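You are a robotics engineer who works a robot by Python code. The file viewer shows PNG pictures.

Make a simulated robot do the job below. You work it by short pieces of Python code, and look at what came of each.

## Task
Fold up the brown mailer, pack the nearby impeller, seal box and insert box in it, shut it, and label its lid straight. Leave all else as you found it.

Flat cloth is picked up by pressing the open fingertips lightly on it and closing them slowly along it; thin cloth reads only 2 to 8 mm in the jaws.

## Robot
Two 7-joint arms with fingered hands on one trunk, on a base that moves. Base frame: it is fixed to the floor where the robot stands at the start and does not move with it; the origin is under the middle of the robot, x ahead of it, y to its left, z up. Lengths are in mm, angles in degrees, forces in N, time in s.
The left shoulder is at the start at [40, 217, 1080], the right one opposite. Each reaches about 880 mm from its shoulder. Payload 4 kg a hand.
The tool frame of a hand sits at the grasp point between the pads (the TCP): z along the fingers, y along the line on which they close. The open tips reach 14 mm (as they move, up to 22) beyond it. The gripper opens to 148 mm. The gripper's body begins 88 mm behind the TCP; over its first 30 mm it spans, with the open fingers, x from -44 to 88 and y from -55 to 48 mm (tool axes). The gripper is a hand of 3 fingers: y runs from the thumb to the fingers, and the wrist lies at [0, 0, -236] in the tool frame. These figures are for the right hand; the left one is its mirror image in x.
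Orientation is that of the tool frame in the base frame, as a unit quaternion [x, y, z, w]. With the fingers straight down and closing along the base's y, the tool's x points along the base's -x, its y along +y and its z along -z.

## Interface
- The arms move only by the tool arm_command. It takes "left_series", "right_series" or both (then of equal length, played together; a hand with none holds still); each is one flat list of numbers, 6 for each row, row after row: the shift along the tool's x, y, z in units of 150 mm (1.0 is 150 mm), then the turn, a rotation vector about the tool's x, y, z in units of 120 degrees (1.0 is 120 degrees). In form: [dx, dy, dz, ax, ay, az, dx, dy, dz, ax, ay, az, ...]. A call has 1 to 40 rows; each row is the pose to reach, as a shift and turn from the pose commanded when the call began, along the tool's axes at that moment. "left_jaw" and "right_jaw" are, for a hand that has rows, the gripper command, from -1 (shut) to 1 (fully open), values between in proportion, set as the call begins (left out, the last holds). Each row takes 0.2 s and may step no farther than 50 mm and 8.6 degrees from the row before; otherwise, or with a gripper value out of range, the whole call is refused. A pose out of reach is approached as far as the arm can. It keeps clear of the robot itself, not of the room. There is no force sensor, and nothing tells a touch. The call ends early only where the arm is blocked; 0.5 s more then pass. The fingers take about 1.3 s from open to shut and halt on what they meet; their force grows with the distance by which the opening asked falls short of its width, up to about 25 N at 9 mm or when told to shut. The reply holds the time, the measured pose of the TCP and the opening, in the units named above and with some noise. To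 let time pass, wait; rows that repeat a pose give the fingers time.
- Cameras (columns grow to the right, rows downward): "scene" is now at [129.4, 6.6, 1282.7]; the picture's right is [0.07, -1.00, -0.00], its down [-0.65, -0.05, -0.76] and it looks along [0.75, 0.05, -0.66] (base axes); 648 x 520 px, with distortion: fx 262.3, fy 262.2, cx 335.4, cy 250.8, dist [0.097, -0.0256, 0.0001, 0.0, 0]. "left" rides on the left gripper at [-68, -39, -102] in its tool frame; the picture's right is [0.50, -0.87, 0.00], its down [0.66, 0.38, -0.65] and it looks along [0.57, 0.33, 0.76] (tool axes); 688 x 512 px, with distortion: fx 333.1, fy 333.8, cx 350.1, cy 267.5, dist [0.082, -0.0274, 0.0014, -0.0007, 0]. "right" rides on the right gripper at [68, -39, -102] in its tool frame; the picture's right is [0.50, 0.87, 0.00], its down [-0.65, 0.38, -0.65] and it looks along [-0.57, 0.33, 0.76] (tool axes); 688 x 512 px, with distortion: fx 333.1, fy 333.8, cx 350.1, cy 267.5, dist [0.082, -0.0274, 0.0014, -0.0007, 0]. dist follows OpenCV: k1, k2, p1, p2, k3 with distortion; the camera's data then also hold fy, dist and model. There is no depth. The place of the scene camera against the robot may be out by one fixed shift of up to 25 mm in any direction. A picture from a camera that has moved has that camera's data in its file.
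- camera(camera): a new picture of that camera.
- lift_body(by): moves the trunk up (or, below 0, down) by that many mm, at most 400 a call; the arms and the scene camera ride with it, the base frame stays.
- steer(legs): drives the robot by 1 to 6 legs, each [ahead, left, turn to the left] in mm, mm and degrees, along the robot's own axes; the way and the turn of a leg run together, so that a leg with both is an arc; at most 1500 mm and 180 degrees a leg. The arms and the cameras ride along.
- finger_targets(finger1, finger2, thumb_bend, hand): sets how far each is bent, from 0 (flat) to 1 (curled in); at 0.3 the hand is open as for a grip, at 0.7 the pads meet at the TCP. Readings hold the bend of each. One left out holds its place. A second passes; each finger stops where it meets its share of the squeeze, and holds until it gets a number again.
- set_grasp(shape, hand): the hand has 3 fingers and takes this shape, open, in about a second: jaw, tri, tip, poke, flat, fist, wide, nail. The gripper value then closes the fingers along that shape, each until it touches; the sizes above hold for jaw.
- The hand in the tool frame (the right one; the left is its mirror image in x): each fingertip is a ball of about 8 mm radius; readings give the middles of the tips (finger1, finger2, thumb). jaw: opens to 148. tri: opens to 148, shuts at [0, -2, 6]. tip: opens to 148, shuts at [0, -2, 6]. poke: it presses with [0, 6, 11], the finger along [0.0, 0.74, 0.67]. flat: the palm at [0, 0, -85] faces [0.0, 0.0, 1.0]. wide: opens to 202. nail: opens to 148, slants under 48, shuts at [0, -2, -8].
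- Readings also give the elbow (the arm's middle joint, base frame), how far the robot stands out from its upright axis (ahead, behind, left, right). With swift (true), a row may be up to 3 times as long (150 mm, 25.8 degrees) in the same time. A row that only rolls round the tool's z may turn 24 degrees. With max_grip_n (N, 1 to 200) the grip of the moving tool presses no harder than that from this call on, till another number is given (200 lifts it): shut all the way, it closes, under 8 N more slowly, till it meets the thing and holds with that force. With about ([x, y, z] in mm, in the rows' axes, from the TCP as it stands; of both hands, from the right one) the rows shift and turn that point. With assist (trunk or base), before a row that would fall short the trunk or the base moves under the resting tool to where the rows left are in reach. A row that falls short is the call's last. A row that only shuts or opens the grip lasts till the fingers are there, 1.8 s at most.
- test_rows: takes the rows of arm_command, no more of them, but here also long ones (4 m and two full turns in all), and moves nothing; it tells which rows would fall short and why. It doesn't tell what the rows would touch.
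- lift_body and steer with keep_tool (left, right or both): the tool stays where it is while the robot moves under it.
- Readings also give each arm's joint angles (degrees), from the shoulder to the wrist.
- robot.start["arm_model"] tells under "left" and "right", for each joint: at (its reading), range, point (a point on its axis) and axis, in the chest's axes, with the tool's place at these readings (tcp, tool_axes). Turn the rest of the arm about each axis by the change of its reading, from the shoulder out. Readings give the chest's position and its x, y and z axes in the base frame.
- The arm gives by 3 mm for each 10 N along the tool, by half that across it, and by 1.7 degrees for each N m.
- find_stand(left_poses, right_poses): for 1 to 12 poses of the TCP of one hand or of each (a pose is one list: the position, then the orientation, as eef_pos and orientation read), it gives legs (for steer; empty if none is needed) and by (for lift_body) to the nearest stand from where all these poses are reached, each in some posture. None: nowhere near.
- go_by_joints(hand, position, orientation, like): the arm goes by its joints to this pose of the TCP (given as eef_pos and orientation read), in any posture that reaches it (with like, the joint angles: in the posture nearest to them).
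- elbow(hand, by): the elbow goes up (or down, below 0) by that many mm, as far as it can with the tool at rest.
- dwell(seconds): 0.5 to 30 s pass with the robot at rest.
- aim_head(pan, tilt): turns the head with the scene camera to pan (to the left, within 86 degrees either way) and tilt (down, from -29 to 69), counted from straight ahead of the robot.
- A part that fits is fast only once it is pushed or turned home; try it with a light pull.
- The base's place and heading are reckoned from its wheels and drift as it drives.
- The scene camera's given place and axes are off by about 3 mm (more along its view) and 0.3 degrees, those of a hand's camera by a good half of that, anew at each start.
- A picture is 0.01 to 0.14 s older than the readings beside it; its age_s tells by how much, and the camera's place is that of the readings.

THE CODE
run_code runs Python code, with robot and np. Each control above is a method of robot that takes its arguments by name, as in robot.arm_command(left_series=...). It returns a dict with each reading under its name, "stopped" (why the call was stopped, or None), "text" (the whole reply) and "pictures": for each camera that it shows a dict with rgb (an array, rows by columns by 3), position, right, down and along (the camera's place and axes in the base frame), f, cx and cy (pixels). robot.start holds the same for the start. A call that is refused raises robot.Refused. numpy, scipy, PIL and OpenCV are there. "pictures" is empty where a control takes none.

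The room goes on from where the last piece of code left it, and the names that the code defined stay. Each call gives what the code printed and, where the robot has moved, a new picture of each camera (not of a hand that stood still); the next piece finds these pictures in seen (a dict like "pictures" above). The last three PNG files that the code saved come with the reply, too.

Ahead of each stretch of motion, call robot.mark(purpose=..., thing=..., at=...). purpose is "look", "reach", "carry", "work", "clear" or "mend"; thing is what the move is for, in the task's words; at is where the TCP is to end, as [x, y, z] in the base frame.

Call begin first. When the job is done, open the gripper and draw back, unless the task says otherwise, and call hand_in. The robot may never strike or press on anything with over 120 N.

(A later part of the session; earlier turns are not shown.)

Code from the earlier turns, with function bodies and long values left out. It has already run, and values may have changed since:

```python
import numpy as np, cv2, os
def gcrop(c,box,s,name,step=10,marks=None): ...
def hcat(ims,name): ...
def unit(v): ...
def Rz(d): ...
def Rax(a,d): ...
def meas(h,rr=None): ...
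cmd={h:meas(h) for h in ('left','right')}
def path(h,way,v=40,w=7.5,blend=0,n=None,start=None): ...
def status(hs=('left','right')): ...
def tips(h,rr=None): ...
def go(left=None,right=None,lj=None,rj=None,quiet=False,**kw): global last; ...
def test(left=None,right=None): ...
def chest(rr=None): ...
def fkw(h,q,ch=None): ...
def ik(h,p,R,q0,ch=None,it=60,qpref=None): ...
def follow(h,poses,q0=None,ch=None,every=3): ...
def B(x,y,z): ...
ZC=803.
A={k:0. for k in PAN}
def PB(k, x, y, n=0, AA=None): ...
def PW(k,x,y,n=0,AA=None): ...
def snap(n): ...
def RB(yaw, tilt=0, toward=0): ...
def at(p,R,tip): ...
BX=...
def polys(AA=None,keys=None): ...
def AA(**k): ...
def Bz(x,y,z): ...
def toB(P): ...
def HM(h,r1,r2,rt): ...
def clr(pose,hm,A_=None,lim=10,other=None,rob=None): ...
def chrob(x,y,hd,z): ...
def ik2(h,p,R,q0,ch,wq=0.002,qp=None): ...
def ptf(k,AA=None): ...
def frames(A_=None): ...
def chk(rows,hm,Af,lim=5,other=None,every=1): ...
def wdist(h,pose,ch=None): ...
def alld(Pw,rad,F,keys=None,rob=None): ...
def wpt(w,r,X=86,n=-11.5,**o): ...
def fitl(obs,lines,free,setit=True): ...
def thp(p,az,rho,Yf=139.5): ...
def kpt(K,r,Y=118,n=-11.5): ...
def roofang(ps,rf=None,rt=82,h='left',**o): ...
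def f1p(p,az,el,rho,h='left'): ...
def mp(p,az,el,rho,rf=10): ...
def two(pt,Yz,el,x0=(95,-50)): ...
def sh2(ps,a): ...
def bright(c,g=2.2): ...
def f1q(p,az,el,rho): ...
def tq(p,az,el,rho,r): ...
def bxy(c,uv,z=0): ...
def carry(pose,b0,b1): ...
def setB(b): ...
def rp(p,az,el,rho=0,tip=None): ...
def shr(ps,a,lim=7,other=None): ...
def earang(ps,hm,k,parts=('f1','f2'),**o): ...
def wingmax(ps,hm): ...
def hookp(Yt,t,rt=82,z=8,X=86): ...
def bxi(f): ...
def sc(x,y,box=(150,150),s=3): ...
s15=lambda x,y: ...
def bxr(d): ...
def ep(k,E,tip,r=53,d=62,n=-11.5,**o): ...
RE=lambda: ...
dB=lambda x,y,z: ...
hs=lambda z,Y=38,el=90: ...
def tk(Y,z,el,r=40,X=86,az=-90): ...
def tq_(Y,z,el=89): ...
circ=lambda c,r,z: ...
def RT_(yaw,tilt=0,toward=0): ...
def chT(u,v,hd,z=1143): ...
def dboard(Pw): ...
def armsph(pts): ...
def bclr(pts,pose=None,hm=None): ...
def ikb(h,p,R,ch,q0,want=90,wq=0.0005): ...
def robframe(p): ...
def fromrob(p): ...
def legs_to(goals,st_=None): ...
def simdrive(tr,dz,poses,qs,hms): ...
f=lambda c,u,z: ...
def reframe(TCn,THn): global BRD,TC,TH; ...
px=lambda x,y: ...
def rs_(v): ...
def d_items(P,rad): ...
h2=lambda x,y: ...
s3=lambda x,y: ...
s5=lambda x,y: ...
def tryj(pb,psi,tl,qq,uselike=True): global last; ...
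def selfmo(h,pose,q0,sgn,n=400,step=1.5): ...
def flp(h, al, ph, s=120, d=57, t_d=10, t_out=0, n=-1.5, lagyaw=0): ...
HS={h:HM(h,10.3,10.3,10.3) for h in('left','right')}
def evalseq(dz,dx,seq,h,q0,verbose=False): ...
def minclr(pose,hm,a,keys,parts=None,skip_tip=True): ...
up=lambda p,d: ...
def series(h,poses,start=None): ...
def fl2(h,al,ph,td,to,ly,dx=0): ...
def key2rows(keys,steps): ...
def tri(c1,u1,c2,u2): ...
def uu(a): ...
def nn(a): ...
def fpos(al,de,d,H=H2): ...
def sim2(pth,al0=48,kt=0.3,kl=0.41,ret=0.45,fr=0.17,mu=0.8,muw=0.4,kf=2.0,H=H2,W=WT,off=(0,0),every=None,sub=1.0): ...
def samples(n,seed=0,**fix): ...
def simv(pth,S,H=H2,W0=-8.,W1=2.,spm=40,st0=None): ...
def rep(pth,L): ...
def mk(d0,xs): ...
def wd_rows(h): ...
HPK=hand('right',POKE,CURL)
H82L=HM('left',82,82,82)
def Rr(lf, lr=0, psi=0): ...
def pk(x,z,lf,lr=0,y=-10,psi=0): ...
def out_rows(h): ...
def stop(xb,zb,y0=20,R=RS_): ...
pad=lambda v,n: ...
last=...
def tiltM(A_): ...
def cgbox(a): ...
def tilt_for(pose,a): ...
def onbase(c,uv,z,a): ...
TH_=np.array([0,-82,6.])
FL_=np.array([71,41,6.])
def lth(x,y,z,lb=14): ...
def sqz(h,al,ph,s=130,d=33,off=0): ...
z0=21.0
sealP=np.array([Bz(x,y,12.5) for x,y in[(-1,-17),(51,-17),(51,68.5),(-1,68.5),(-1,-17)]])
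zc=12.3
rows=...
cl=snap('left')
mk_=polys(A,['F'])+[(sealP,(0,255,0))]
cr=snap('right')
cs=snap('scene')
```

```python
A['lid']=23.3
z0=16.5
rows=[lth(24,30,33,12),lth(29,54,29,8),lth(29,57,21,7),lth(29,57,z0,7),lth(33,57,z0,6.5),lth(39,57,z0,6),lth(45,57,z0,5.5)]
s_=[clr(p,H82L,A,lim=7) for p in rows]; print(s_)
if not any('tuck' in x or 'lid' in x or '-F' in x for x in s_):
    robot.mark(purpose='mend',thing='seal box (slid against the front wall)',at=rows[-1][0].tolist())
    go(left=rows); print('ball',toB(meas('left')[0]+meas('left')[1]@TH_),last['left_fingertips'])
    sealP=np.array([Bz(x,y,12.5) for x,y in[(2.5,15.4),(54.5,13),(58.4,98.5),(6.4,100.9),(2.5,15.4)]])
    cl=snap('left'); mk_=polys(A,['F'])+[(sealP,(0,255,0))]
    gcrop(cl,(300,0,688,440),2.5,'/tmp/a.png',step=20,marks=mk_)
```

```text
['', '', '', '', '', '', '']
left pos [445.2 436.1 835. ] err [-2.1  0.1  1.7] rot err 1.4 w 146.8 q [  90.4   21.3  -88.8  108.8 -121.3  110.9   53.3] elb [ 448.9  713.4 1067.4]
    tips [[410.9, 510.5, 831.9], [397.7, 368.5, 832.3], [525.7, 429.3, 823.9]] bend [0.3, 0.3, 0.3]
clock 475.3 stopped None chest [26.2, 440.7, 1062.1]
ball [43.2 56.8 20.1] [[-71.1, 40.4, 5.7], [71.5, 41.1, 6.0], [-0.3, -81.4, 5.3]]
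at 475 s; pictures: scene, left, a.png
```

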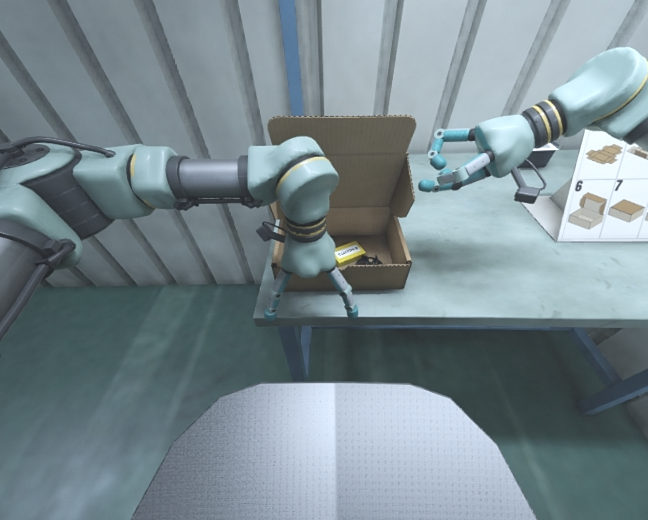

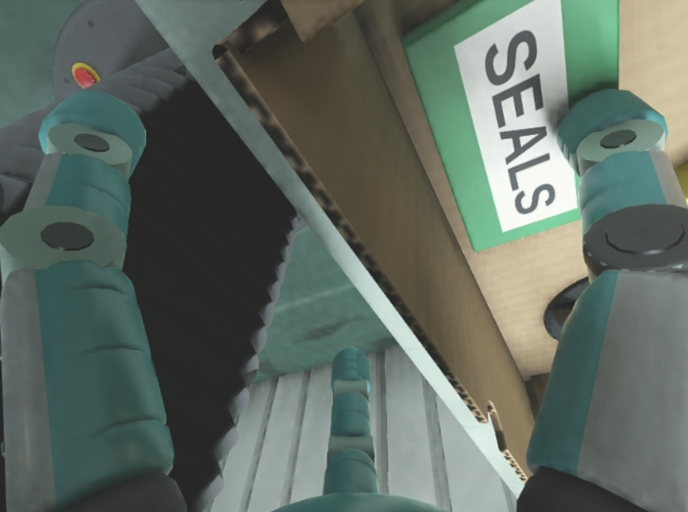

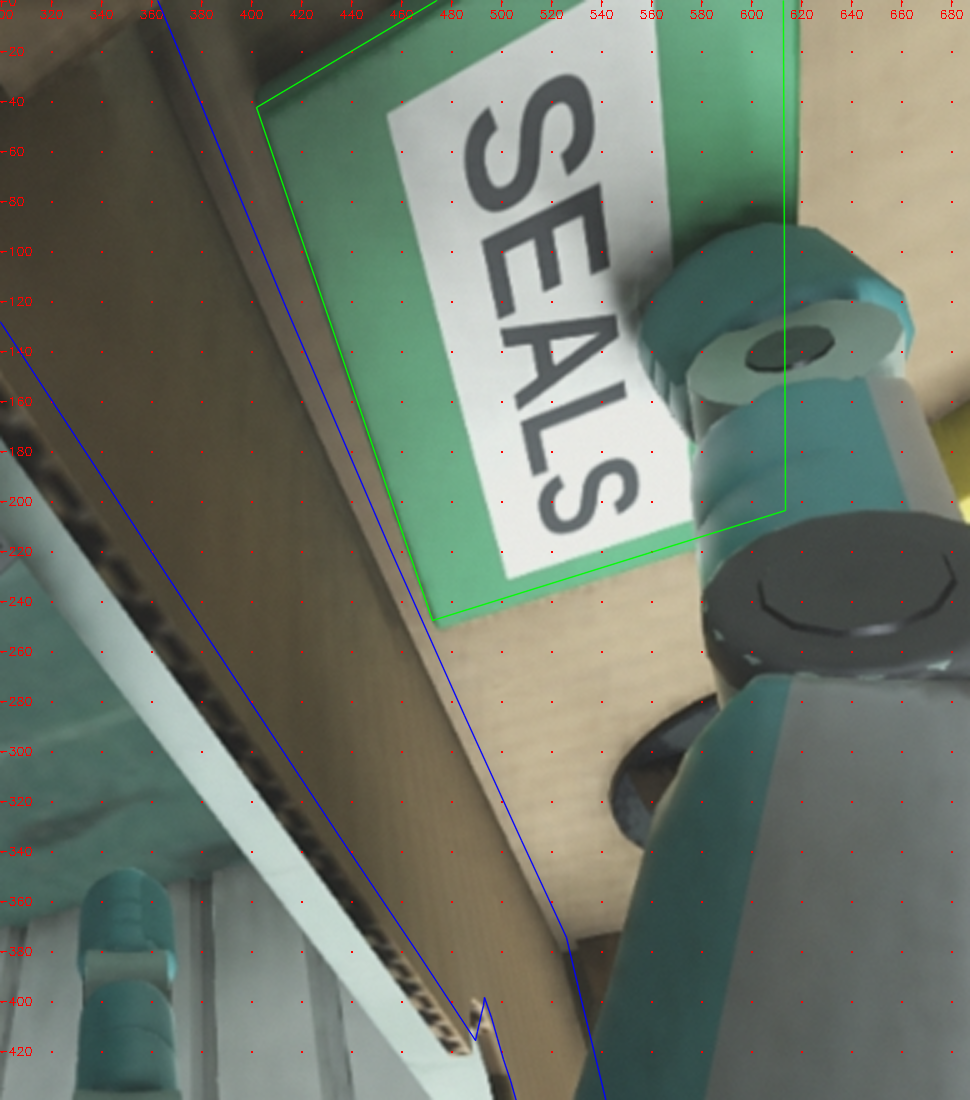

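```python
print('seal',[bxy(cl,uv,12.5).tolist() for uv in((474,250),(402,38))],'floor line',[bxy(cl,uv,0).tolist() for uv in((430,170),(470,265),(520,365))])
def tpin(al,de,d=58,y=-96,t_out=12,piv=0,lag=0,K=None):
    a=AA(lid=180-A['K']-al,tuck=de); Rk,_=ptf('tuck',a); Rk=Rz(BX['a'])@Rk
    P=PW('tuck',422+d,y,-1.5,a); et=Rk[:,0]; ey=Rk[:,1]; no=-Rk[:,2]
    z=unit(ey-np.tan(np.radians(t_out))*no-np.tan(np.radians(piv))*et); yv=unit(no-z*(no@z)); R=np.stack([np.cross(yv,z),yv,z],1)@Rz(lag)
    return at(P,R,[0,-2,6]),a
for de in (80,85,90,95):
    for d,y,to,pv in ((58,-96,12,0),(60,-98,18,0),(60,-98,18,15),(62,-97,22,10)):
        p,a=tpin(45,de,d,y,to,pv); a.update(DL=88,DR=88); print(de,(d,y,to,pv),{k:round(v) for k,v in minclr(p,HS['right'],a,['DR','lid','tuck','OR','RR','F']).items()})
ch0=chest()
for al,de in((68,3),(60,45),(45,90)):
    for pv in (0,15):
        p,a=tpin(al,de,60,-98,15,pv); q,e,m,pts=ik2('right',*p,np.array([85,49,-67,84,-77,88,120.]),ch0); print(al,de,pv,np.round(q),round(e),round(m),np.round(toB(pts[5])),np.round(toB(pts[3])))
for lf,ll in((15,8),(18,8),(18,12),(20,5)):
    R=Rax(Rz(BX['a'])@[0,1,0],-lf)@Rax(Rz(BX['a'])@[1,0,0],-ll)@RB(90)
    p=at(Bz(186,-98,74),R,FL_); q,e,m,pts=ik2('left',*p,np.array([97,20,-89,50,-128,97,0.]),ch0); print(lf,ll,np.round(q),round(e),round(m),round(wdist('left',p)),np.round(toB(p[0]+R@[-71,41,6])),clr(p,H82L,A,lim=12))
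```

```text
seal [[2.8, 13.9, 12.5], [6.8, 101.9, 12.5]] floor line [[-1.5, 53.0, 0.0], [-2.6, -6.5, 0.0], [-0.9, -111.0, 0.0]]
80 (58, -96, 12, 0) {'DR': 10, 'lid': 31, 'tuck': -3, 'OR': 53, 'RR': 51, 'F': 64}
80 (60, -98, 18, 0) {'DR': 16, 'lid': 34, 'tuck': -3, 'OR': 58, 'RR': 56, 'F': 66}
80 (60, -98, 18, 15) {'DR': 19, 'lid': 40, 'tuck': -3, 'OR': 49, 'RR': 48, 'F': 55}
80 (62, -97, 22, 10) {'DR': 21, 'lid': 39, 'tuck': -3, 'OR': 55, 'RR': 53, 'F': 60}
85 (58, -96, 12, 0) {'DR': 5, 'lid': 31, 'tuck': -3, 'OR': 51, 'RR': 49, 'F': 65}
85 (60, -98, 18, 0) {'DR': 11, 'lid': 34, 'tuck': -3, 'OR': 56, 'RR': 54, 'F': 65}
85 (60, -98, 18, 15) {'DR': 13, 'lid': 40, 'tuck': -3, 'OR': 46, 'RR': 44, 'F': 54}
85 (62, -97, 22, 10) {'DR': 15, 'lid': 39, 'tuck': -3, 'OR': 51, 'RR': 49, 'F': 58}
90 (58, -96, 12, 0) {'DR': 1, 'lid': 31, 'tuck': -3, 'OR': 49, 'RR': 47, 'F': 65}
90 (60, -98, 18, 0) {'DR': 6, 'lid': 34, 'tuck': -3, 'OR': 53, 'RR': 51, 'F': 65}
90 (60, -98, 18, 15) {'DR': 8, 'lid': 40, 'tuck': -3, 'OR': 43, 'RR': 42, 'F': 54}
90 (62, -97, 22, 10) {'DR': 10, 'lid': 39, 'tuck': -3, 'OR': 48, 'RR': 46, 'F': 57}
95 (58, -96, 12, 0) {'DR': -3, 'lid': 31, 'tuck': -3, 'OR': 48, 'RR': 46, 'F': 61}
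95 (60, -98, 18, 0) {'DR': 1, 'lid': 34, 'tuck': -3, 'OR': 51, 'RR': 49, 'F': 62}
95 (60, -98, 18, 15) {'DR': 2, 'lid': 40, 'tuck': -3, 'OR': 40, 'RR': 39, 'F': 55}
95 (62, -97, 22, 10) {'DR': 4, 'lid': 39, 'tuck': -3, 'OR': 45, 'RR': 44, 'F': 57}
68 3 0 [ 85.  35. -64.  58. -58. 106. 140.] 0 32 [ 146. -331.  321.] [-118. -386.  245.]
68 3 15 [ 97.  40. -81.  66. -52.  94. 150.] 0 22 [ 118. -324.  375.] [-137. -411.  303.]
60 45 0 [ 74.  48. -55.  90. -61.  81. 114.] 0 54 [  49. -331.  308.] [-179. -456.  206.]
60 45 15 [ 75.  55. -56. 105. -67.  61. 138.] 0 34 [  -9. -324.  321.] [-212. -485.  216.]
45 90 0 [ 48.  54. -40. 111. -68.  56.  67.] 0 33 [ -33. -331.  206.] [-252. -483.  123.]
45 90 15 [ 33.  53. -31. 118. -67.  39.  75.] 0 26 [ -75. -324.  162.] [-291. -480.   80.]
15 8 [  93.   -4.  -85.   38. -125.   94.   15.] 0 19 628 [191.  43.  55.] f17-K 1, f17-lid 1, f210-K -1, f210-lid -1, palm1-lid 10
18 8 [  92.   -1.  -85.   46. -128.   93.   20.] 0 22 617 [192.  43.  55.] f17-K 0, f17-lid 0, f210-K -2, f210-lid -2, palm1-lid 5, palm9-tuck 11
18 12 [  91.    1.  -82.   48. -127.   90.   20.] 0 24 613 [195.  41.  46.] f16-K 2, f16-lid 2, f210-K -2, f210-lid -2, palm1-lid 5, palm9-tuck 10
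20 5 [  93.   -1.  -86.   48. -131.   94.   23.] 0 22 613 [190.  43.  62.] f18-K -2, f18-lid -2, f210-K -2, f210-lid -2, palm1-lid 2, palm9-tuck 4
at 475 s; pictures: none, as the robot has not moved
```

```python
BX['o']=B(-1.7,0,0); A['tuck']=3; AL=180-A['K']-A['lid']; print(AL)
RST=Rax(Rz(BX['a'])@[0,1,0],-15)@Rax(Rz(BX['a'])@[1,0,0],-8)@RB(90)
lst=lambda x,y,z,R=RST:at(Bz(x,y,z),R,FL_)
TP_=dict(d=59,y=-97,t_out=19,piv=5)
gT,_=tpin(AL,3,**TP_); sT=up(gT,48)
l0=[lth(45,57,26,5),lth(42,58,60,5)]
PLs=l0+path('left',[lth(32,75,112,3),(Bz(-5,215,150),RB(90,4,150)),(Bz(140,268,135),RB(90,12,165)),lst(207,165,88),lst(199,40,80),lst(195,-92,76)],start=l0[-1],v=44,blend=44)+[lst(191,-98,75)]
PRs=path('right',[(cmd['right'][0]+dB(0,-25,15),cmd['right'][1]),sT],v=22,blend=20)
print(len(PLs),len(PRs),toB(sT[0]))
print('L'); chk(PLs,H82L,A,lim=9,other=(sT,HM('right',82,82,82))); print('R'); chk(PRs,HPK,A,lim=10); print(clr(sT,HM('right',82,82,82),A,lim=15))
t=test(left=PLs,right=PRs); follow('left',PLs,every=4); follow('right',PRs,every=4)
```

```text
67.85351792206238
19 11 [ 102.6 -147.2  304.5]
L
  17 f210-K 8, f210-lid 8
  18 f17-K 6, f17-lid 6, f210-K 4, f210-lid 4
R

every row is in reach
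left fingertips at the last pose, as now bent (base frame): [[675.0, 402.0, 858.0], [658.0, 262.0, 877.0], [786.0, 322.0, 901.0]]
right fingertips at the last pose, as now bent (base frame): [[571.0, 193.0, 1131.0], [585.0, 190.0, 1101.0], [563.0, 226.0, 1105.0]]
0 [445.5 436.2 842.1] q [  91.   21.  -89.  107. -120.  112.   51.] e 0 0 elb [ 448.  713. 1070.] wr [ 466.  434. 1077.]
4 [466.7 534.5 941.5] q [ 103.   37.  -86.  113. -115.  117.   40.] e 0 0 elb [ 408.  810. 1137.] wr [ 464.  540. 1177.]
8 [605.9 621.8 941.2] q [ 104.   44.  -91.   92. -120.  109.   16.] e 0 0 elb [ 389.  848. 1130.] wr [ 567.  637. 1173.]
12 [737.8 552.8 895.5] q [  95.   24.  -88.   55. -118.   94.    3.] e 0 0 elb [ 442.  734. 1092.] wr [ 680.  591. 1121.]
16 [714.6 378.7 887.1] q [  94.    3.  -88.   44. -121.   93.   14.] e 0 0 elb [ 448.  600. 1090.] wr [ 657.  417. 1113.]
18 [705.  329.4 884.8] q [  94.   -5.  -88.   35. -121.   93.   14.] e 0 0 elb [ 437.  550. 1089.] wr [ 648.  367. 1110.]
0 [ 550.8  197.3 1009.1] q [ 87.  49. -69.  79. -77.  92.  90.] e 0 0 elb [ 264.  -64. 1061.] wr [ 522.    6. 1144.]
4 [ 556.4  202.  1050.5] q [ 93.  41. -74.  61. -73. 110.  99.] e 0 0 elb [ 300.  -30. 1087.] wr [ 568.   -4. 1164.]
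8 [ 562.8  214.5 1088.5] q [ 95.  34. -77.  46. -68. 124. 113.] e 0 0 elb [ 328.    4. 1097.] wr [ 600.   -6. 1162.]
10 [ 566.   220.7 1107.5] q [ 95.  32. -76.  42. -64. 126. 125.] e 0 0 elb [ 336.   15. 1097.] wr [ 608.   -6. 1158.]
at 475 s; pictures: scene
```

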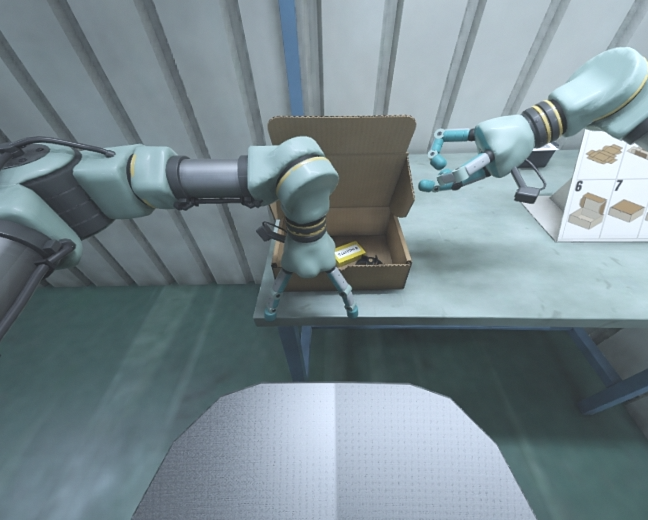

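```python
def armclr(h,q,a,keys=('lid','tuck','DL','DR','K','OL','OR','F'),ch=None):
    pts=fkw(h,q,ch)[2]; S_=armsph(pts); D_=alld(S_[:,:3],S_[:,3],frames(a),keys=list(keys)); k=min(D_,key=lambda k:D_[k].min() if k!='trunk' else 999); return '%s %.0f'%(k,D_[k].min())
def RL_(lf,ll,psi=90): return Rax(Rz(BX['a'])@[0,1,0],-lf)@Rax(Rz(BX['a'])@[1,0,0],-ll)@RB(psi)
H55L=HM('left',55,55,55); FL55=np.array([47.6,27.5,6])
for lf,ll,yt in((12,38,-10),(15,38,-10),(15,38,-25),(12,33,-10),(18,38,-25)):
    p=at(Bz(187,yt,76),RL_(lf,ll),FL55)
    for q0 in ([97,20,-89,50,-128,97,0.],[85,25,-75,50,-128,97,0.]):
        q,e,m,pts=ik2('left',*p,np.array(q0),ch0); print(lf,ll,yt,np.round(q),round(e),round(m),round(wdist('left',p)),'wr',np.round(toB(pts[5])),'elb',np.round(toB(pts[3])),armclr('left',q,A))
    print('    ',np.round(toB(p[0]+p[1]@(FL55*[-1,1,1]))),clr(p,H55L,A,lim=12))
for al,de,to in((68,3,-5),(64,40,8),(63,80,18),(62,100,24),(62,108,27)):
    for d,y,pv in ((66,-48,25),(65,-55,20),(66,-40,30)):
        p,a=tpin(al,de,d,y,to,pv); a.update(DL=85,DR=85); q,e,m,pts=ik2('right',*p,np.array([85,49,-67,84,-77,88,120.]),ch0)
        print(al,de,(d,y,pv),np.round(q),round(e),round(m),'wr',np.round(toB(pts[5])),armclr('right',q,a),'|',clr(p,HS['right'],a,lim=12))
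```

```text
12 38 -10 [  78.   18.  -66.   56. -109.   83.    6.] 0 41 597 wr [180. 176. 239.] elb [-59. 315. 200.] lid 23
12 38 -10 [  76.   16.  -59.   56. -116.   87.    4.] 0 39 597 wr [180. 176. 239.] elb [-60. 309. 188.] lid 23
     [199.  65.  19.] f14-K 1, f12-lid 5, f11-DL 11, f14-IL 11, f210-K -3, f28-lid -4, palm1-lid -4, palm6-DL 9
15 38 -10 [  77.   19.  -65.   60. -111.   80.    8.] 0 42 589 wr [172. 176. 239.] elb [-62. 324. 195.] lid 17
15 38 -10 [  75.   18.  -59.   60. -118.   84.    6.] 0 41 589 wr [172. 176. 239.] elb [-63. 317. 182.] lid 17
     [202.  65.  19.] f14-K 2, f11-lid 5, f11-DL 10, f14-IL 12, f210-K -3, f28-lid -5, palm1-lid -7, palm6-DL 6
15 38 -25 [  78.   17.  -65.   59. -111.   79.    9.] 0 40 590 wr [172. 161. 239.] elb [-59. 312. 196.] lid 7
15 38 -25 [  75.   16.  -59.   59. -118.   84.    7.] 0 39 590 wr [172. 161. 239.] elb [-61. 306. 183.] lid 7
     [202.  50.  19.] f14-K 2, f11-lid 5, f210-K -3, f28-lid -5, palm1-lid -7, palm6-DL 11
12 33 -10 [  81.   17.  -69.   57. -113.   85.    9.] 0 40 595 wr [177. 162. 255.] elb [-56. 310. 214.] lid 16
12 33 -10 [  78.   16.  -62.   57. -120.   89.    7.] 0 39 595 wr [177. 162. 255.] elb [-57. 305. 201.] lid 16
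     [198.  70.  25.] f14-K -1, f14-KL 10, f12-lid 2, f12-DL 8, f13-RL 11, f14-IL 8, f210-K -3, f28-lid -4, palm1-lid -2
18 38 -25 [  77.   18.  -65.   63. -113.   77.   11.] 0 41 582 wr [163. 161. 238.] elb [-62. 320. 191.] lid 1
18 38 -25 [  74.   17.  -59.   63. -120.   82.    9.] 0 40 582 wr [163. 161. 238.] elb [-63. 313. 177.] lid 1
     [205.  50.  20.] f12-K 3, f11-lid 4, f210-K -4, f28-lid -6, palm1-lid -10, palm6-DL 7
68 3 (66, -48, 25) [ 128.   43. -125.   97.   -6.   39.  154.] 0 18 wr [  26. -267.  384.] tuck 126 | thumb12-tuck -1, f112-tuck -2, f212-tuck -2
68 3 (65, -55, 20) [ 121.   46. -119.   96.   -8.   42.  152.] 0 20 wr [  34. -282.  365.] tuck 129 | thumb12-tuck -1, f112-tuck -2, f212-tuck -2
68 3 (66, -40, 30) [ 133.   39. -131.   98.   -5.   36.  158.] 0 14 wr [  19. -249.  401.] tuck 123 | thumb12-tuck -1, f112-tuck -2, f212-tuck -2
64 40 (66, -48, 25) [ 113.   55. -107.  115.  -38.   21.  150.] 0 22 wr [ -38. -265.  333.] tuck 126 | thumb12-tuck -1, f112-tuck -2, f212-tuck -2
64 40 (65, -55, 20) [ 93.  56. -82. 111. -53.  37. 152.] 0 20 wr [ -19. -280.  326.] tuck 129 | thumb12-tuck -1, f112-tuck -2, f212-tuck -2
64 40 (66, -40, 30) [ 126.   51. -122.  120.  -26.    9.  149.] 0 23 wr [ -56. -248.  339.] tuck 124 | thumb12-tuck -1, f112-tuck -2, f212-tuck -2
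63 80 (66, -48, 25) [  49.   46.  -34.  126. -114.   49.  151.] 0 18 wr [ -80. -258.  253.] table 108 | thumb12-tuck -2, f112-tuck -3, f212-tuck -3
63 80 (65, -55, 20) [ 63.  55. -54. 122. -92.  36. 142.] 0 22 wr [ -61. -272.  261.] tuck 131 | thumb12-tuck -2, f112-tuck -3, f212-tuck -3
63 80 (66, -40, 30) [  39.   32.  -19.  130. -131.   68.  149.] 0 14 wr [ -96. -241.  245.] table 66 | thumb12-tuck -2, f112-tuck -3, f212-tuck -3
62 100 (66, -48, 25) [  41.   46.  -35.  128. -122.   38.  139.] 0 16 wr [ -89. -250.  206.] table 89 | thumb12-tuck -2, f112-tuck -3, f212-tuck -3
62 100 (65, -55, 20) [  53.   53.  -49.  125. -108.   30.  135.] 0 19 wr [ -75. -264.  220.] table 121 | thumb3-DR 2, thumb12-tuck -2, f112-tuck -3, f212-tuck -3
62 100 (66, -40, 30) [  33.   36.  -26.  130. -132.   47.  139.] 0 14 wr [-101. -235.  192.] table 68 | thumb12-tuck -2, f112-tuck -3, f212-tuck -3
62 108 (66, -48, 25) [  37.   43.  -32.  127. -126.   38.  132.] 0 17 wr [ -90. -246.  190.] table 77 | thumb3-DR 8, thumb12-tuck -2, f112-tuck -3, f212-tuck -3
62 108 (65, -55, 20) [  48.   51.  -45.  125. -116.   31.  131.] 0 19 wr [ -79. -259.  206.] table 105 | thumb3-DR -2, thumb11-tuck -2, f112-tuck -3, f212-tuck -3
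62 108 (66, -40, 30) [ 81.  56. -97. 129. -34. -26.  86.] 0 15 wr [-100. -231.  175.] F 104 | thumb12-tuck -2, f112-tuck -3, f212-tuck -3
at 475 s; pictures: none, as the robot has not moved
```

```python
for lf,ll,yt in((3,38,-12),(5,38,-12),(3,42,-12),(3,38,-22)):
    p=at(Bz(187,yt,79),RL_(lf,ll),FL55); q,e,m,pts=ik2('left',*p,np.array([78,18,-66,56,-109,83,6.]),ch0); print(lf,ll,yt,np.round(q),round(e),round(m),round(wdist('left',p)),armclr('left',q,A),np.round(toB(p[0]+p[1]@(FL55*[-1,1,1]))),clr(p,H55L,A,lim=12))
RST=RL_(4,38); lst=lambda x,y,z,R=RST:at(Bz(x,y,z),R,FL55)
l0=[lth(45,57,26,5),lth(42,58,60,5)]
PLs=l0+path('left',[lth(32,75,112,3),(Bz(-5,215,150),RB(90,4,150)),(Bz(135,262,125),RL_(8,20)),lst(203,165,88,RL_(6,34)),lst(197,60,82),lst(194,-8,80)],start=l0[-1],v=44,blend=44)+[lst(190,-12,79)]
TP_=dict(d=65.5,y=-52,piv=21)
tk=[(AL,3,0),(65,14,3),(63,28,6),(62,45,11),(62,62,16),(62,80,21),(62,92,24),(62,102,26)]
tp=lambda k:tpin(k[0],k[1],t_out=k[2],**TP_)
gT,_=tp(tk[0]); _,aT=tp(tk[0]); et=Rz(BX['a'])@ptf('tuck',aT)[0][:,0]
sT=(gT[0]+et*48+dB(0,-45,0),gT[1])
PRs=path('right',[(cmd['right'][0]+dB(0,-25,20),cmd['right'][1]),(Bz(100,-165,300),gT[1]),sT],v=26,blend=30)
print(len(PLs),len(PRs),toB(sT[0]))
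q=np.array(last['left_joint angles'],float)
for i,p in enumerate(PLs):
    q=ik('left',*p,q)[0]; print(i,armclr('left',q,A),clr(p,H82L if i<5 else H55L,A,lim=9),end=' ; ')
print(); print('R'); chk(PRs,HPK,A,lim=10); print(clr(sT,HM('right',82,82,82),A,lim=25))
fk_=key2rows(tk,[1,2,3,3,3,2,2]); FR=[tp(k)[0] for k in fk_]
t=test(left=PLs,right=PRs+[gT]+FR); follow('right',PRs+[gT]+FR,every=3)
for k in fk_[-3:]:
    p,a=tp(k); a.update(DL=85,DR=85); print(k,clr(p,HS['right'],a,lim=12))
```

```text
3 38 -12 [  81.   12.  -68.   42. -106.   92.   -2.] 0 35 623 lid 40 [190.  63.  20.] f14-K -2, f12-lid 4, f12-DL 12, f14-IL 9, f211-K 0, f210-lid -0, palm1-lid 6
5 38 -12 [  81.   14.  -67.   46. -106.   89.    0.] 0 37 617 lid 37 [192.  63.  21.] f14-K -2, f12-lid 4, f12-DL 12, f14-IL 10, f211-K -0, f210-lid -1, palm1-lid 4
3 42 -12 [  79.   13.  -65.   42. -104.   90.   -3.] 0 36 623 lid 44 [190.  59.  15.] f14-K -2, f11-lid 7, f14-IL 11, f112-table 10, f211-K 0, f210-lid -0, palm1-lid 4
3 38 -22 [  81.   11.  -68.   41. -106.   91.   -1.] 0 34 624 DL 31 [190.  53.  20.] f14-K -2, f12-lid 4, f211-K 0, f210-lid -0, palm1-lid 6
18 14 [  64.6 -102.6  344.4]
0 tuck 37  ; 1 tuck 33  ; 2 tuck 50  ; 3 tuck 61  ; 4 tuck 72  ; 5 tuck 94  ; 6 tuck 112  ; 7 tuck 124  ; 8 tuck 144  ; 9 tuck 165  ; 10 tuck 176  ; 11 DL 175  ; 12 DL 167  ; 13 DL 140  ; 14 DL 108  ; 15 lid 75 f210-lid 9 ; 16 DL 45 f14-K 5, f210-K 7, f210-lid 7 ; 17 lid 41 f14-K 1, f12-lid 7, f210-K 3, f210-lid 2, palm1-lid 8 ; 
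R

every row is in reach
left fingertips at the last pose, as now bent (base frame): [[664.0, 441.0, 807.0], [648.0, 331.0, 894.0], [779.0, 376.0, 860.0]]
right fingertips at the last pose, as now bent (base frame): [[475.0, 301.0, 995.0], [498.0, 288.0, 1015.0], [513.0, 322.0, 994.0]]
0 [ 550.8  196.8 1014.1] q [ 88.  49. -69.  79. -76.  93.  91.] e 0 0 elb [ 264.  -64. 1063.] wr [ 521.    5. 1148.]
3 [ 553.7  193.9 1044.2] q [ 89.  49. -69.  75. -72.  94. 109.] e 0 0 elb [ 266.  -63. 1069.] wr [ 525.   -9. 1160.]
6 [ 557.1  197.8 1069. ] q [ 89.  49. -67.  75. -67.  91. 131.] e 0 0 elb [ 264.  -64. 1070.] wr [ 521.  -14. 1167.]
9 [ 560.6  201.8 1093.9] q [ 90.  50. -67.  77. -62.  84. 155.] e 0 0 elb [ 258.  -69. 1073.] wr [ 512.  -14. 1175.]
12 [ 540.8  249.3 1134.4] q [110.  52. -94.  87. -40.  65. 166.] e 0 0 elb [ 236.  -73. 1145.] wr [ 486.   33. 1211.]
15 [ 534.8  313.5 1092.9] q [106.  50. -94. 100. -40.  45. 164.] e 0 0 elb [ 250.  -67. 1130.] wr [ 472.   98. 1166.]
18 [ 511.4  315.7 1071.4] q [102.  55. -92. 110. -46.  34. 153.] e 0 0 elb [ 229.  -85. 1110.] wr [ 434.  103. 1138.]
21 [ 501.5  316.8 1051.9] q [100.  57. -93. 117. -53.  27. 146.] e 0 0 elb [ 219.  -93. 1099.] wr [ 412.  108. 1116.]
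24 [ 499.3  317.2 1032.1] q [ 99.  59. -97. 121. -62.  17. 142.] e 0 0 elb [ 212.  -97. 1094.] wr [ 394.  115. 1091.]
27 [ 503.1  317.2 1011.8] q [ 111.   56. -119.  125.  -74.   -5.  148.] e 0 0 elb [ 213.  -91. 1131.] wr [ 379.  122. 1057.]
30 [511.6 316.7 995.3] q [ 117.   51. -135.  126.  -62.  -27.  132.] e 0 0 elb [ 232.  -73. 1154.] wr [ 373.  128. 1021.]
[62. 92. 24.] thumb4-DR 12, thumb12-tuck -2, f112-tuck -3, f212-tuck -3
[62. 97. 25.] thumb3-DR 8, thumb12-tuck -2, f112-tuck -3, f212-tuck -3
[ 62. 102.  26.] thumb3-DR 4, thumb12-tuck -2, f112-tuck -3, f212-tuck -3
at 475 s; pictures: scene
```

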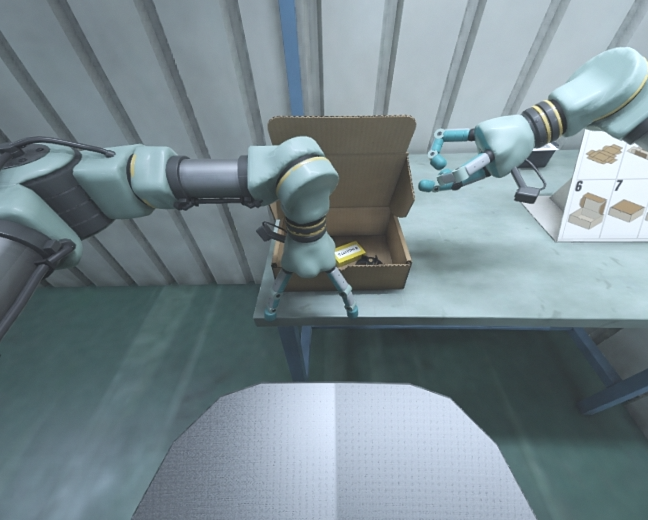

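```python
RST=RL_(5,38,83); lst=lambda x,y,z,R=None:at(Bz(x,y,z),RST if R is None else R,FL55)
p=lst(187,-15,79); print(clr(p,H55L,A,lim=12),round(wdist('left',p)))
PLs=l0+path('left',[lth(32,75,112,3),(Bz(-5,215,150),RB(90,4,150)),(Bz(135,262,125),RL_(8,20,87)),lst(203,165,88,RL_(6,34,84)),lst(197,60,82),lst(194,-10,80)],start=l0[-1],v=44,blend=44)+[lst(191,-15,79)]
tk[0]=(67.3,6,0); gT,_=tp(tk[0]); sT=(gT[0]+et*50+dB(0,-45,0),gT[1])
PRs=path('right',[(cmd['right'][0]+dB(0,-25,20),cmd['right'][1]),(Bz(100,-165,300),gT[1]),sT],v=26,blend=30,n=len(PLs))
chk(PRs,HPK,A,lim=10); print(clr(sT,HM('right',82,82,82),A,lim=25)); chk(PLs[5:],H55L,A,lim=7)
t=test(left=PLs,right=PRs)
if 'every row' in t['text']:
    robot.mark(purpose='reach',thing="mailer lid's tuck flap",at=gT[0].tolist())
    go(left=PLs[:5],right=PRs[:5],quiet=True) if False else None
    go(left=PLs,right=PRs,quiet=True)
    status()
```

```text
f14-K 11, f210-K -0, f210-lid -1, palm1-lid 10 623

  11 f210-K 6, f210-lid 6
  12 f210-K 3, f210-lid 3
every row is in reach
left fingertips at the last pose, as now bent (base frame): [[681.0, 438.0, 808.0], [646.0, 329.0, 893.0], [784.0, 362.0, 871.0]]
right fingertips at the last pose, as now bent (base frame): [[517.0, 244.0, 1173.0], [531.0, 232.0, 1146.0], [526.0, 274.0, 1144.0]]
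left pos [702.8 379.4 863.8] err [-0.8 -0.4  1.1] rot err 0.6 w 147.7 q [ 84.4  13.6 -76.1  44.5 -97.   84.9  -5.4] elb [ 453.9  666.6 1034.2]
    tips [[679.8, 439.4, 809.4], [646.0, 327.9, 894.7], [782.0, 362.0, 872.7]] bend [0.29, 0.3, 0.3]
right pos [ 523.9  270.  1145.5] err [-2.   1.  -1.4] rot err 0.4 w 0.0 q [109.6  54.1 -89.4  95.6 -42.8  58.4 173.4] elb [ 225.9  -77.6 1142.1]
    tips [[516.7, 245.4, 1173.8], [530.5, 233.8, 1145.6], [525.5, 275.7, 1143.1]] bend [0.78, 0.78, 0.9]
clock 479.7 stopped None chest [28.0, 439.6, 1062.7]
at 480 s; pictures: scene, right, left
```

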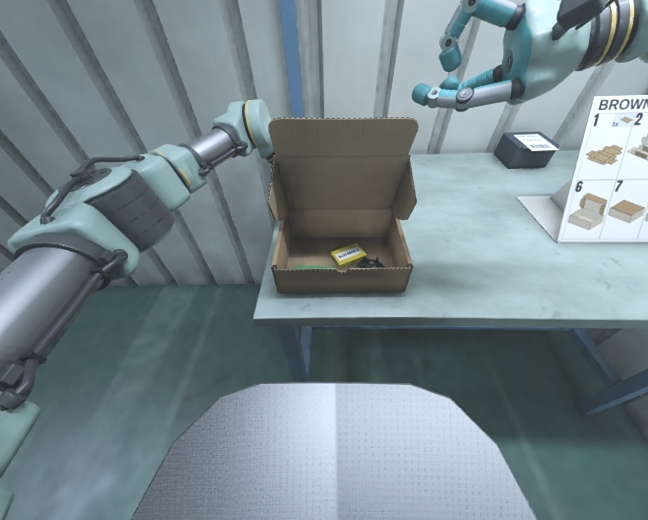

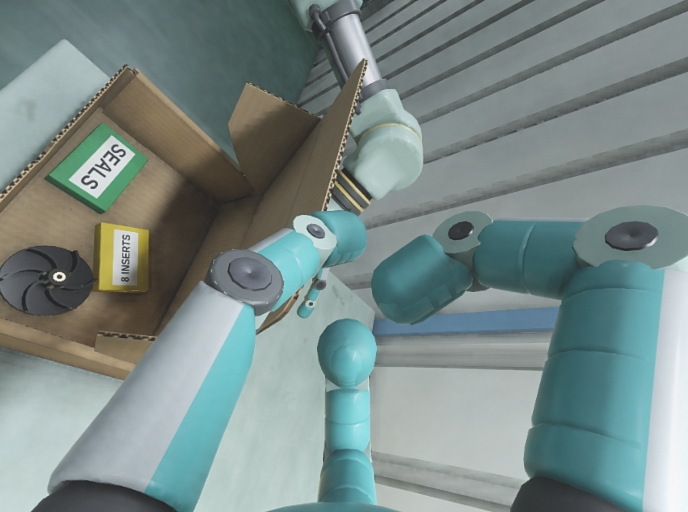

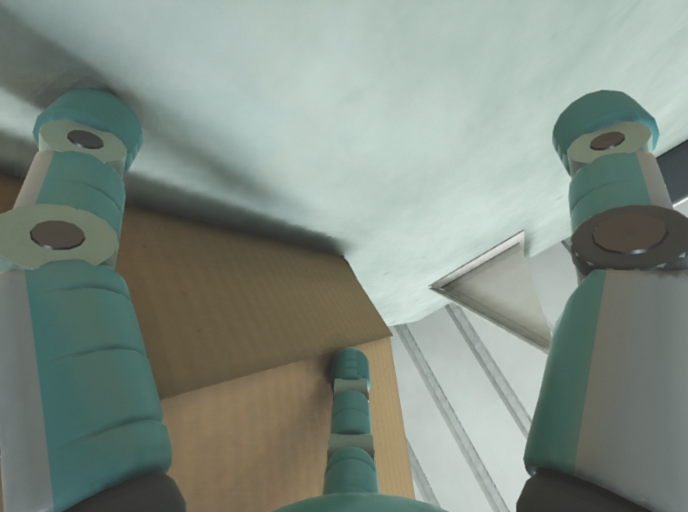

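```python
cl=seen['left']; cr=seen['right']
a=gcrop(cl,(320,230,420,360),6,None,step=10); b=gcrop(cr,(100,40,400,230),4,None,step=10); hcat([a,b],'/tmp/a.png')
gcrop(cr,(0,40,330,400),3.5,'/tmp/b.png',step=20)
```

```text
at 480 s; pictures: a.png, b.png
```

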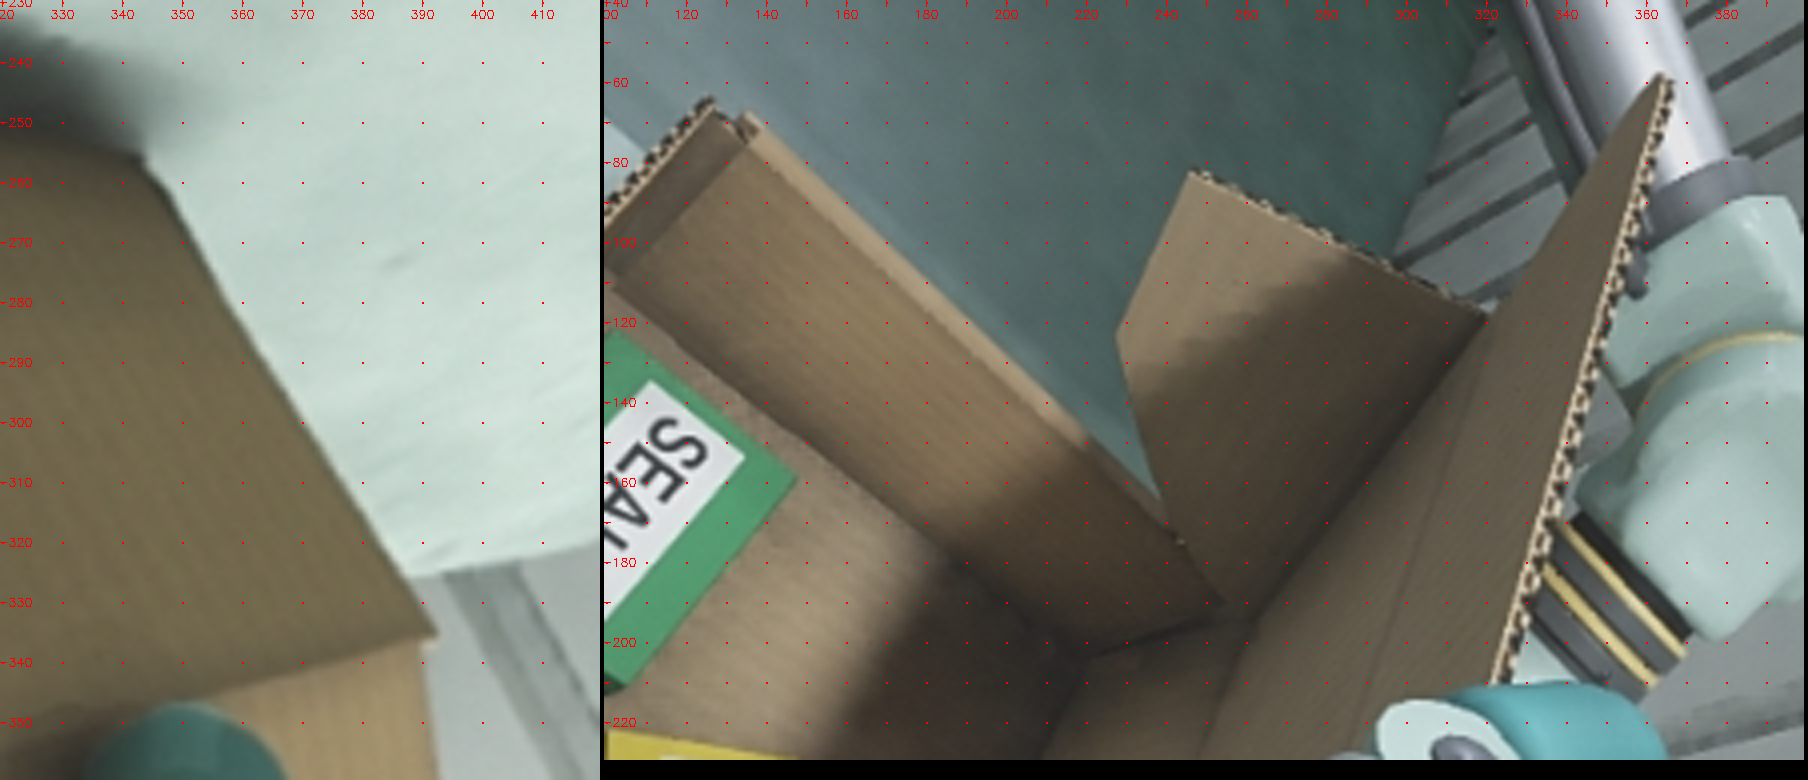

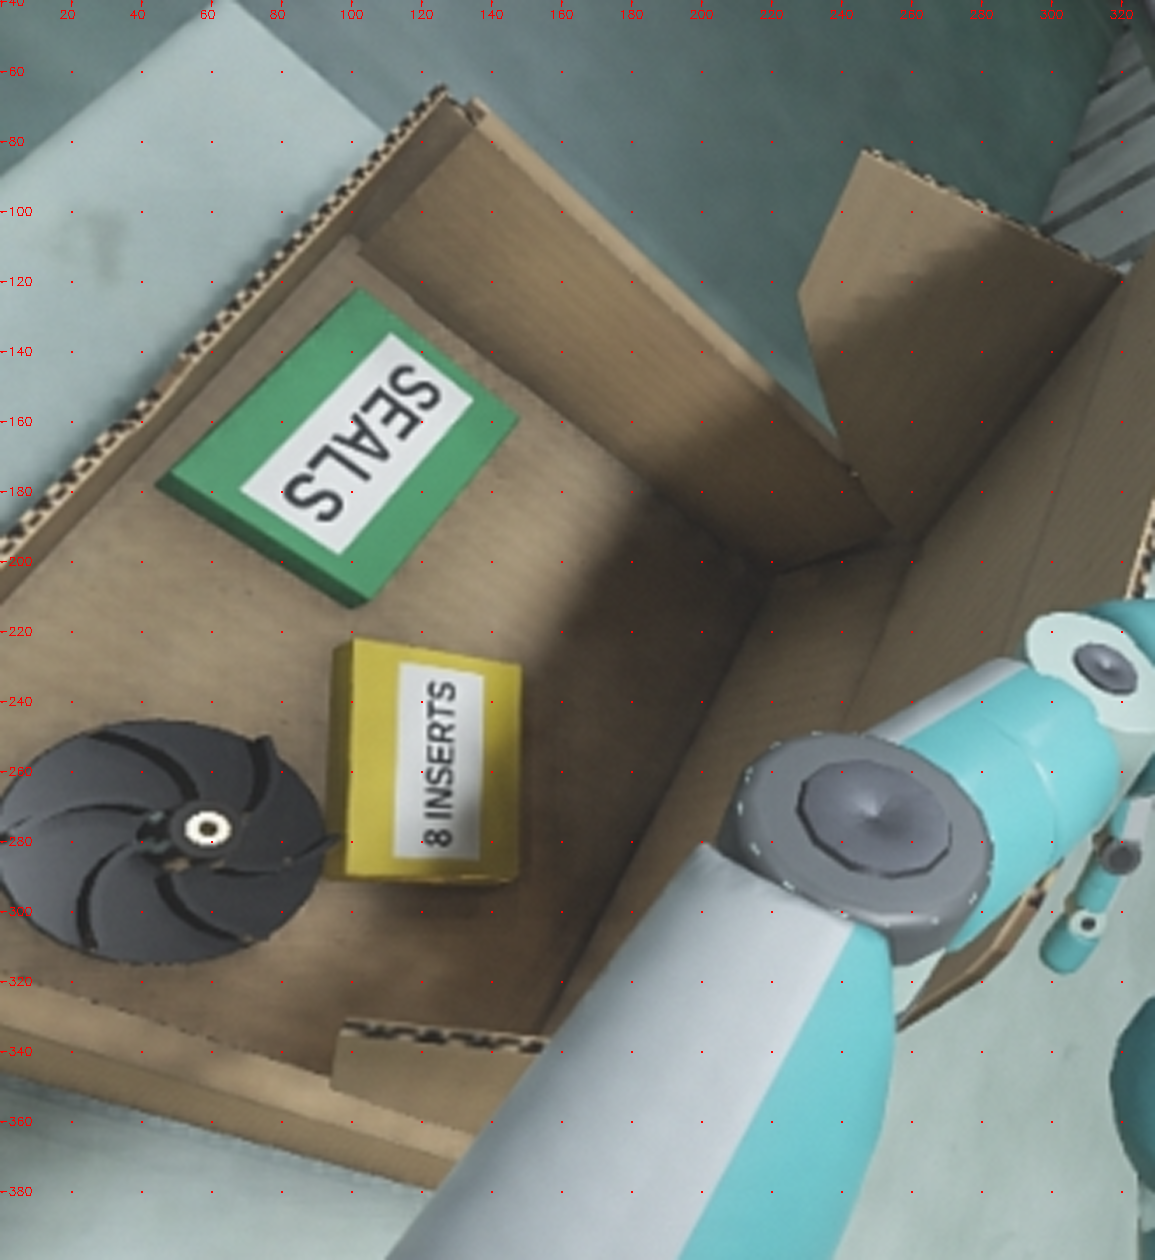

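```python
ob=[(cl,(343,256),'base',174,-130,-3),(cl,(392,335.5),'K',256,-124.7,-3),(cr,(126,65),'F',-83,124.7,-1.5),(cr,(246.5,82.5),'DL',388,193.26,-1.5),(cr,(227.5,123),'DL',330,193.26,-1.5),(cr,(364.5,59),'tuck',502,99,-1.5),(cr,(98,333),'DR',388,-193.26,-1.5),(cr,(94,350),'DR',330,-193.26,-1.5),(cr,(98.5,107),'base',0,124,0)]
fitl(ob,[(cr,(323,208),'tuck',(502,96,-1.5),(502,-96,-1.5)),(cl,(170,396),'K',(256,-100,-3),(256,100,-3)),(cr,(0,196),'F',(-83,124,-1.5),(-83,-124,-1.5))],['x','y','a','lid','tuck','DR','K'])
print('alpha',180-A['K']-A['lid'],A['tuck']); print('left tips',np.round(toB(tips('left')),1))
print('seal',[bxy(cr,uv,12.5).tolist() for uv in((103,122),(48.5,174),(105,210),(147,159))])
```

```text
o [466.2 372.3   0. ] T [  51.6 -164.6] a -6.2 {'lid': 24, 'tuck': 8, 'DR': 85, 'K': 87} res [5.2 2.4 1.6 2.  2.6 6.4 1.9 1.7 0.9] [0.5 0.9 3.6]
alpha 68.89520614993089 8.004016638264313
left tips [[205.   89.9   6.4]
 [183.5 -24.6  91.7]
 [315.   24.1  69.7]]
seal [[10.3, 104.6, 12.5], [7.2, 20.3, 12.5], [57.9, 19.2, 12.5], [60.2, 101.9, 12.5]]
at 480 s; pictures: none, as the robot has not moved
```

```python
ob2=[o for i,o in enumerate(ob) if i not in(0,5)]
fitl(ob2,[(cr,(323,208),'tuck',(502,96,-1.5),(502,-96,-1.5)),(cr,(360,80),'tuck',(502,96,-1.5),(502,-96,-1.5)),(cl,(170,396),'K',(256,-100,-3),(256,100,-3)),(cl,(300,250),'base',(174,-100,-3),(174,100,-3)),(cr,(0,196),'F',(-83,124,-1.5),(-83,-124,-1.5))],['x','y','a','lid','tuck','DR','K'])
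AL=180-A['K']-A['lid']; print('alpha',AL,A['tuck'],'hinge',PB('K',256,0)-[0,0,ZC],'pinch now',PB('tuck',487.5,-52,-1.5)-[0,0,ZC]); print('left tips',np.round(toB(tips('left')),1))
hx=PB('K',256,0)[0]
RST=RL_(5,38,83); SL_=lst(hx+3+10.5,-20,79)
tk=[(AL-1,A['tuck']+3,0),(65,16,3),(63,29,6),(62,45,11),(62,62,16),(62,80,21),(62,92,24),(62,102,26)]
gT,_=tp(tk[0]); et=Rz(BX['a'])@ptf('tuck',A)[0][:,0]
PRa=path('right',[(gT[0]+et*26+dB(0,-22,0),gT[1]),gT],v=14,blend=10)
print(clr(SL_,H55L,A,lim=12)); chk(PRa,HM('right',40,40,40),A,lim=9); print('open',clr(cmd['right'],HM('right',82,82,82),A,lim=20))
PLa=[cmd['left']]*2+path('left',[SL_],v=4)
t=test(left=PLa,right=PRa)
if 'every row' in t['text']:
    last=robot.set_grasp(shape='jaw',hand='right')
    go(left=PLa,right=PRa,lj=0.26,rj=-0.1)
    print('left tips',np.round(toB(tips('left')),1))
```

```text
o [466.4 372.4   0. ] T [  51.7 -164.5] a -6.0 {'lid': 24, 'tuck': 8, 'DR': 84, 'K': 87} res [1.9 2.  1.3 2.  1.8 1.7 0.9] [ 0.3 -0.3  0.5  8.   3.3]
alpha 68.99952341572484 7.897255551344726 hinge [175.5   0.   84.4] pinch now [ 85.7 -52.  297.4]
left tips [[205.3  88.9   6.4]
 [183.2 -25.5  91.7]
 [315.   22.6  69.7]]
f14-K 11, f211-K -1, f28-lid -2, palm1-lid 9
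  2 f212-tuck 7
  3 f212-tuck 7
  4 f212-tuck 7
open 
every row is in reach
left fingertips at the last pose, as now bent (base frame): [[669.0, 427.0, 808.0], [633.0, 317.0, 893.0], [770.0, 348.0, 870.0]]
right fingertips at the last pose, as now bent (base frame): [[528.0, 282.0, 1126.0], [544.0, 270.0, 1100.0], [539.0, 312.0, 1097.0]]
left pos [691.5 366.1 861.6] err [ 0.5 -1.1 -1.1] rot err 0.2 w 92.0 q [ 83.6  14.  -75.9  48.7 -97.3  83.5  -2.5] elb [ 454.7  673.1 1032.8]
    tips [[677.3, 403.8, 824.4], [652.1, 332.5, 879.9], [745.0, 352.1, 865.9]] bend [0.45, 0.45, 0.45]
right pos [ 537.9  306.5 1097.7] err [-1.6 -0.3 -2.3] rot err 0.4 w 66.5 q [ 111.9   51.7 -101.9  101.9  -31.8   41.1  166.2] elb [ 239.4  -69.9 1152.1]
    tips [[539.8, 325.0, 1134.2], [574.3, 295.6, 1079.1], [504.6, 315.7, 1073.4]] bend [0.52, 0.52, 0.52]
clock 483.1 stopped None chest [28.4, 440.5, 1064.2]
left tips [[206.5  53.2  21.4]
 [188.9 -20.3  76.9]
 [279.2   8.8  62.9]]
at 483 s; pictures: scene, right, left
```

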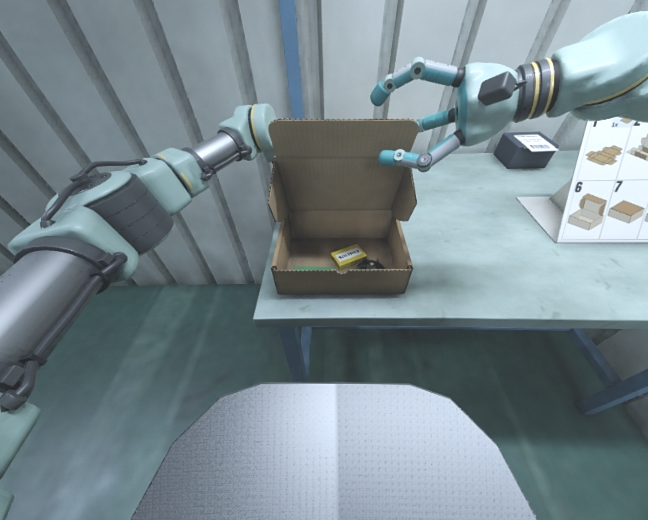

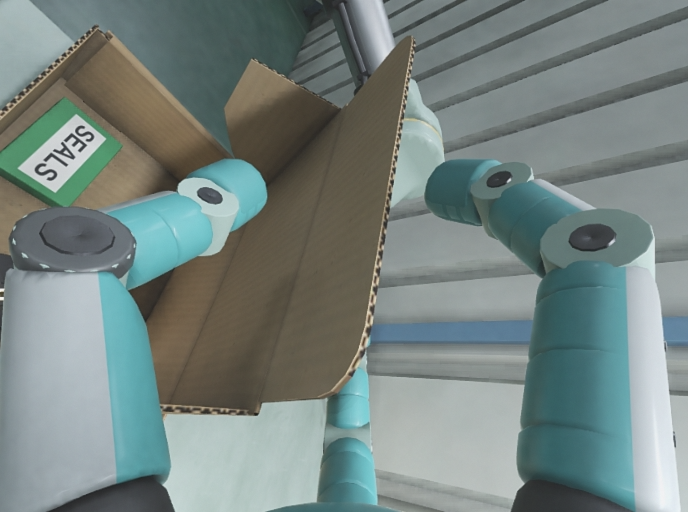

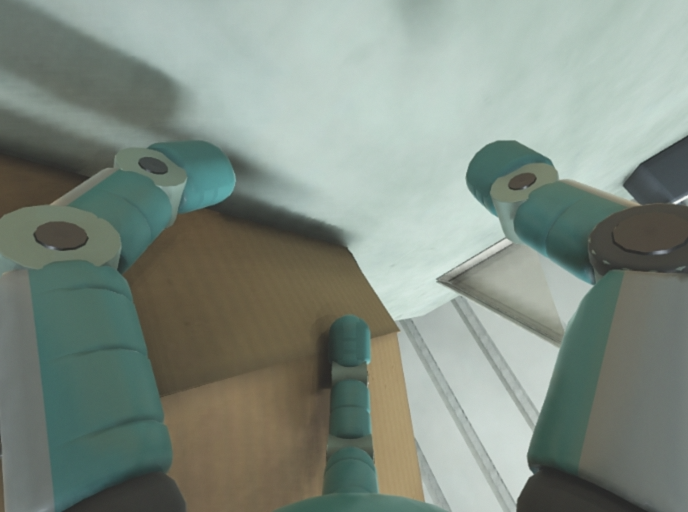

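```python
cr=seen['right']; cl=seen['left']
ob=[(cl,(398,331),'K',256,-124.7,-3),(cr,(96,26),'F',-83,124.7,-1.5),(cr,(252,59),'DL',388,193.26,-1.5),(cr,(224,109),'DL',330,193.26,-1.5),(cr,(257,412),'lid',422,-118.3,-1.5)]
ln=[(cr,(409,70),'tuck',(502,96,-1.5),(502,-96,-1.5)),(cr,(389,200),'tuck',(502,96,-1.5),(502,-96,-1.5)),(cr,(374,290),'tuck',(502,96,-1.5),(502,-96,-1.5)),(cl,(170,394),'K',(256,-100,-3),(256,100,-3)),(cr,(0,113),'F',(-83,124,-1.5),(-83,-124,-1.5)),(cr,(300,399),'tuck',(422,-114.4,-1.5),(485,-111.4,-1.5))]
fitl(ob,ln,['x','y','a','lid','tuck','K'])
print('alpha',180-A['K']-A['lid'],A['tuck'])
p,R=meas('right'); R_,t_=ptf('tuck',A); q=(toB(p+R@[0,-2,6])-t_)@R_; print('pinch d,y,n',q[0]-422,q[1],q[2])
gcrop(cr,(100,0,560,460),2.2,'/tmp/a.png',step=20,marks=polys(A,['tuck','lid','DL','DR'])+[(np.array([p+R@[0,-2,6]]),(0,255,0))])
print('left ball',np.round(toB(tips('left')),1)[1],clr(meas('left'),HM('left',53,53,53),A,lim=8))
```

```text
o [467.  374.3   0. ] T [  52.1 -162.5] a -6.7 {'lid': 24, 'tuck': 6, 'K': 88} res [1.9 1.6 0.9 2.1 2.4] [-0.7  0.3  0.3  0.3  0.7 -0.4]
alpha 68.06007524827791 5.839123597380709
pinch d,y,n 63.14889193960704 -53.51262156410723 5.361272271618951
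left ball [188.8 -20.1  76.9] f210-K 1, f28-lid 1
at 483 s; pictures: a.png
```

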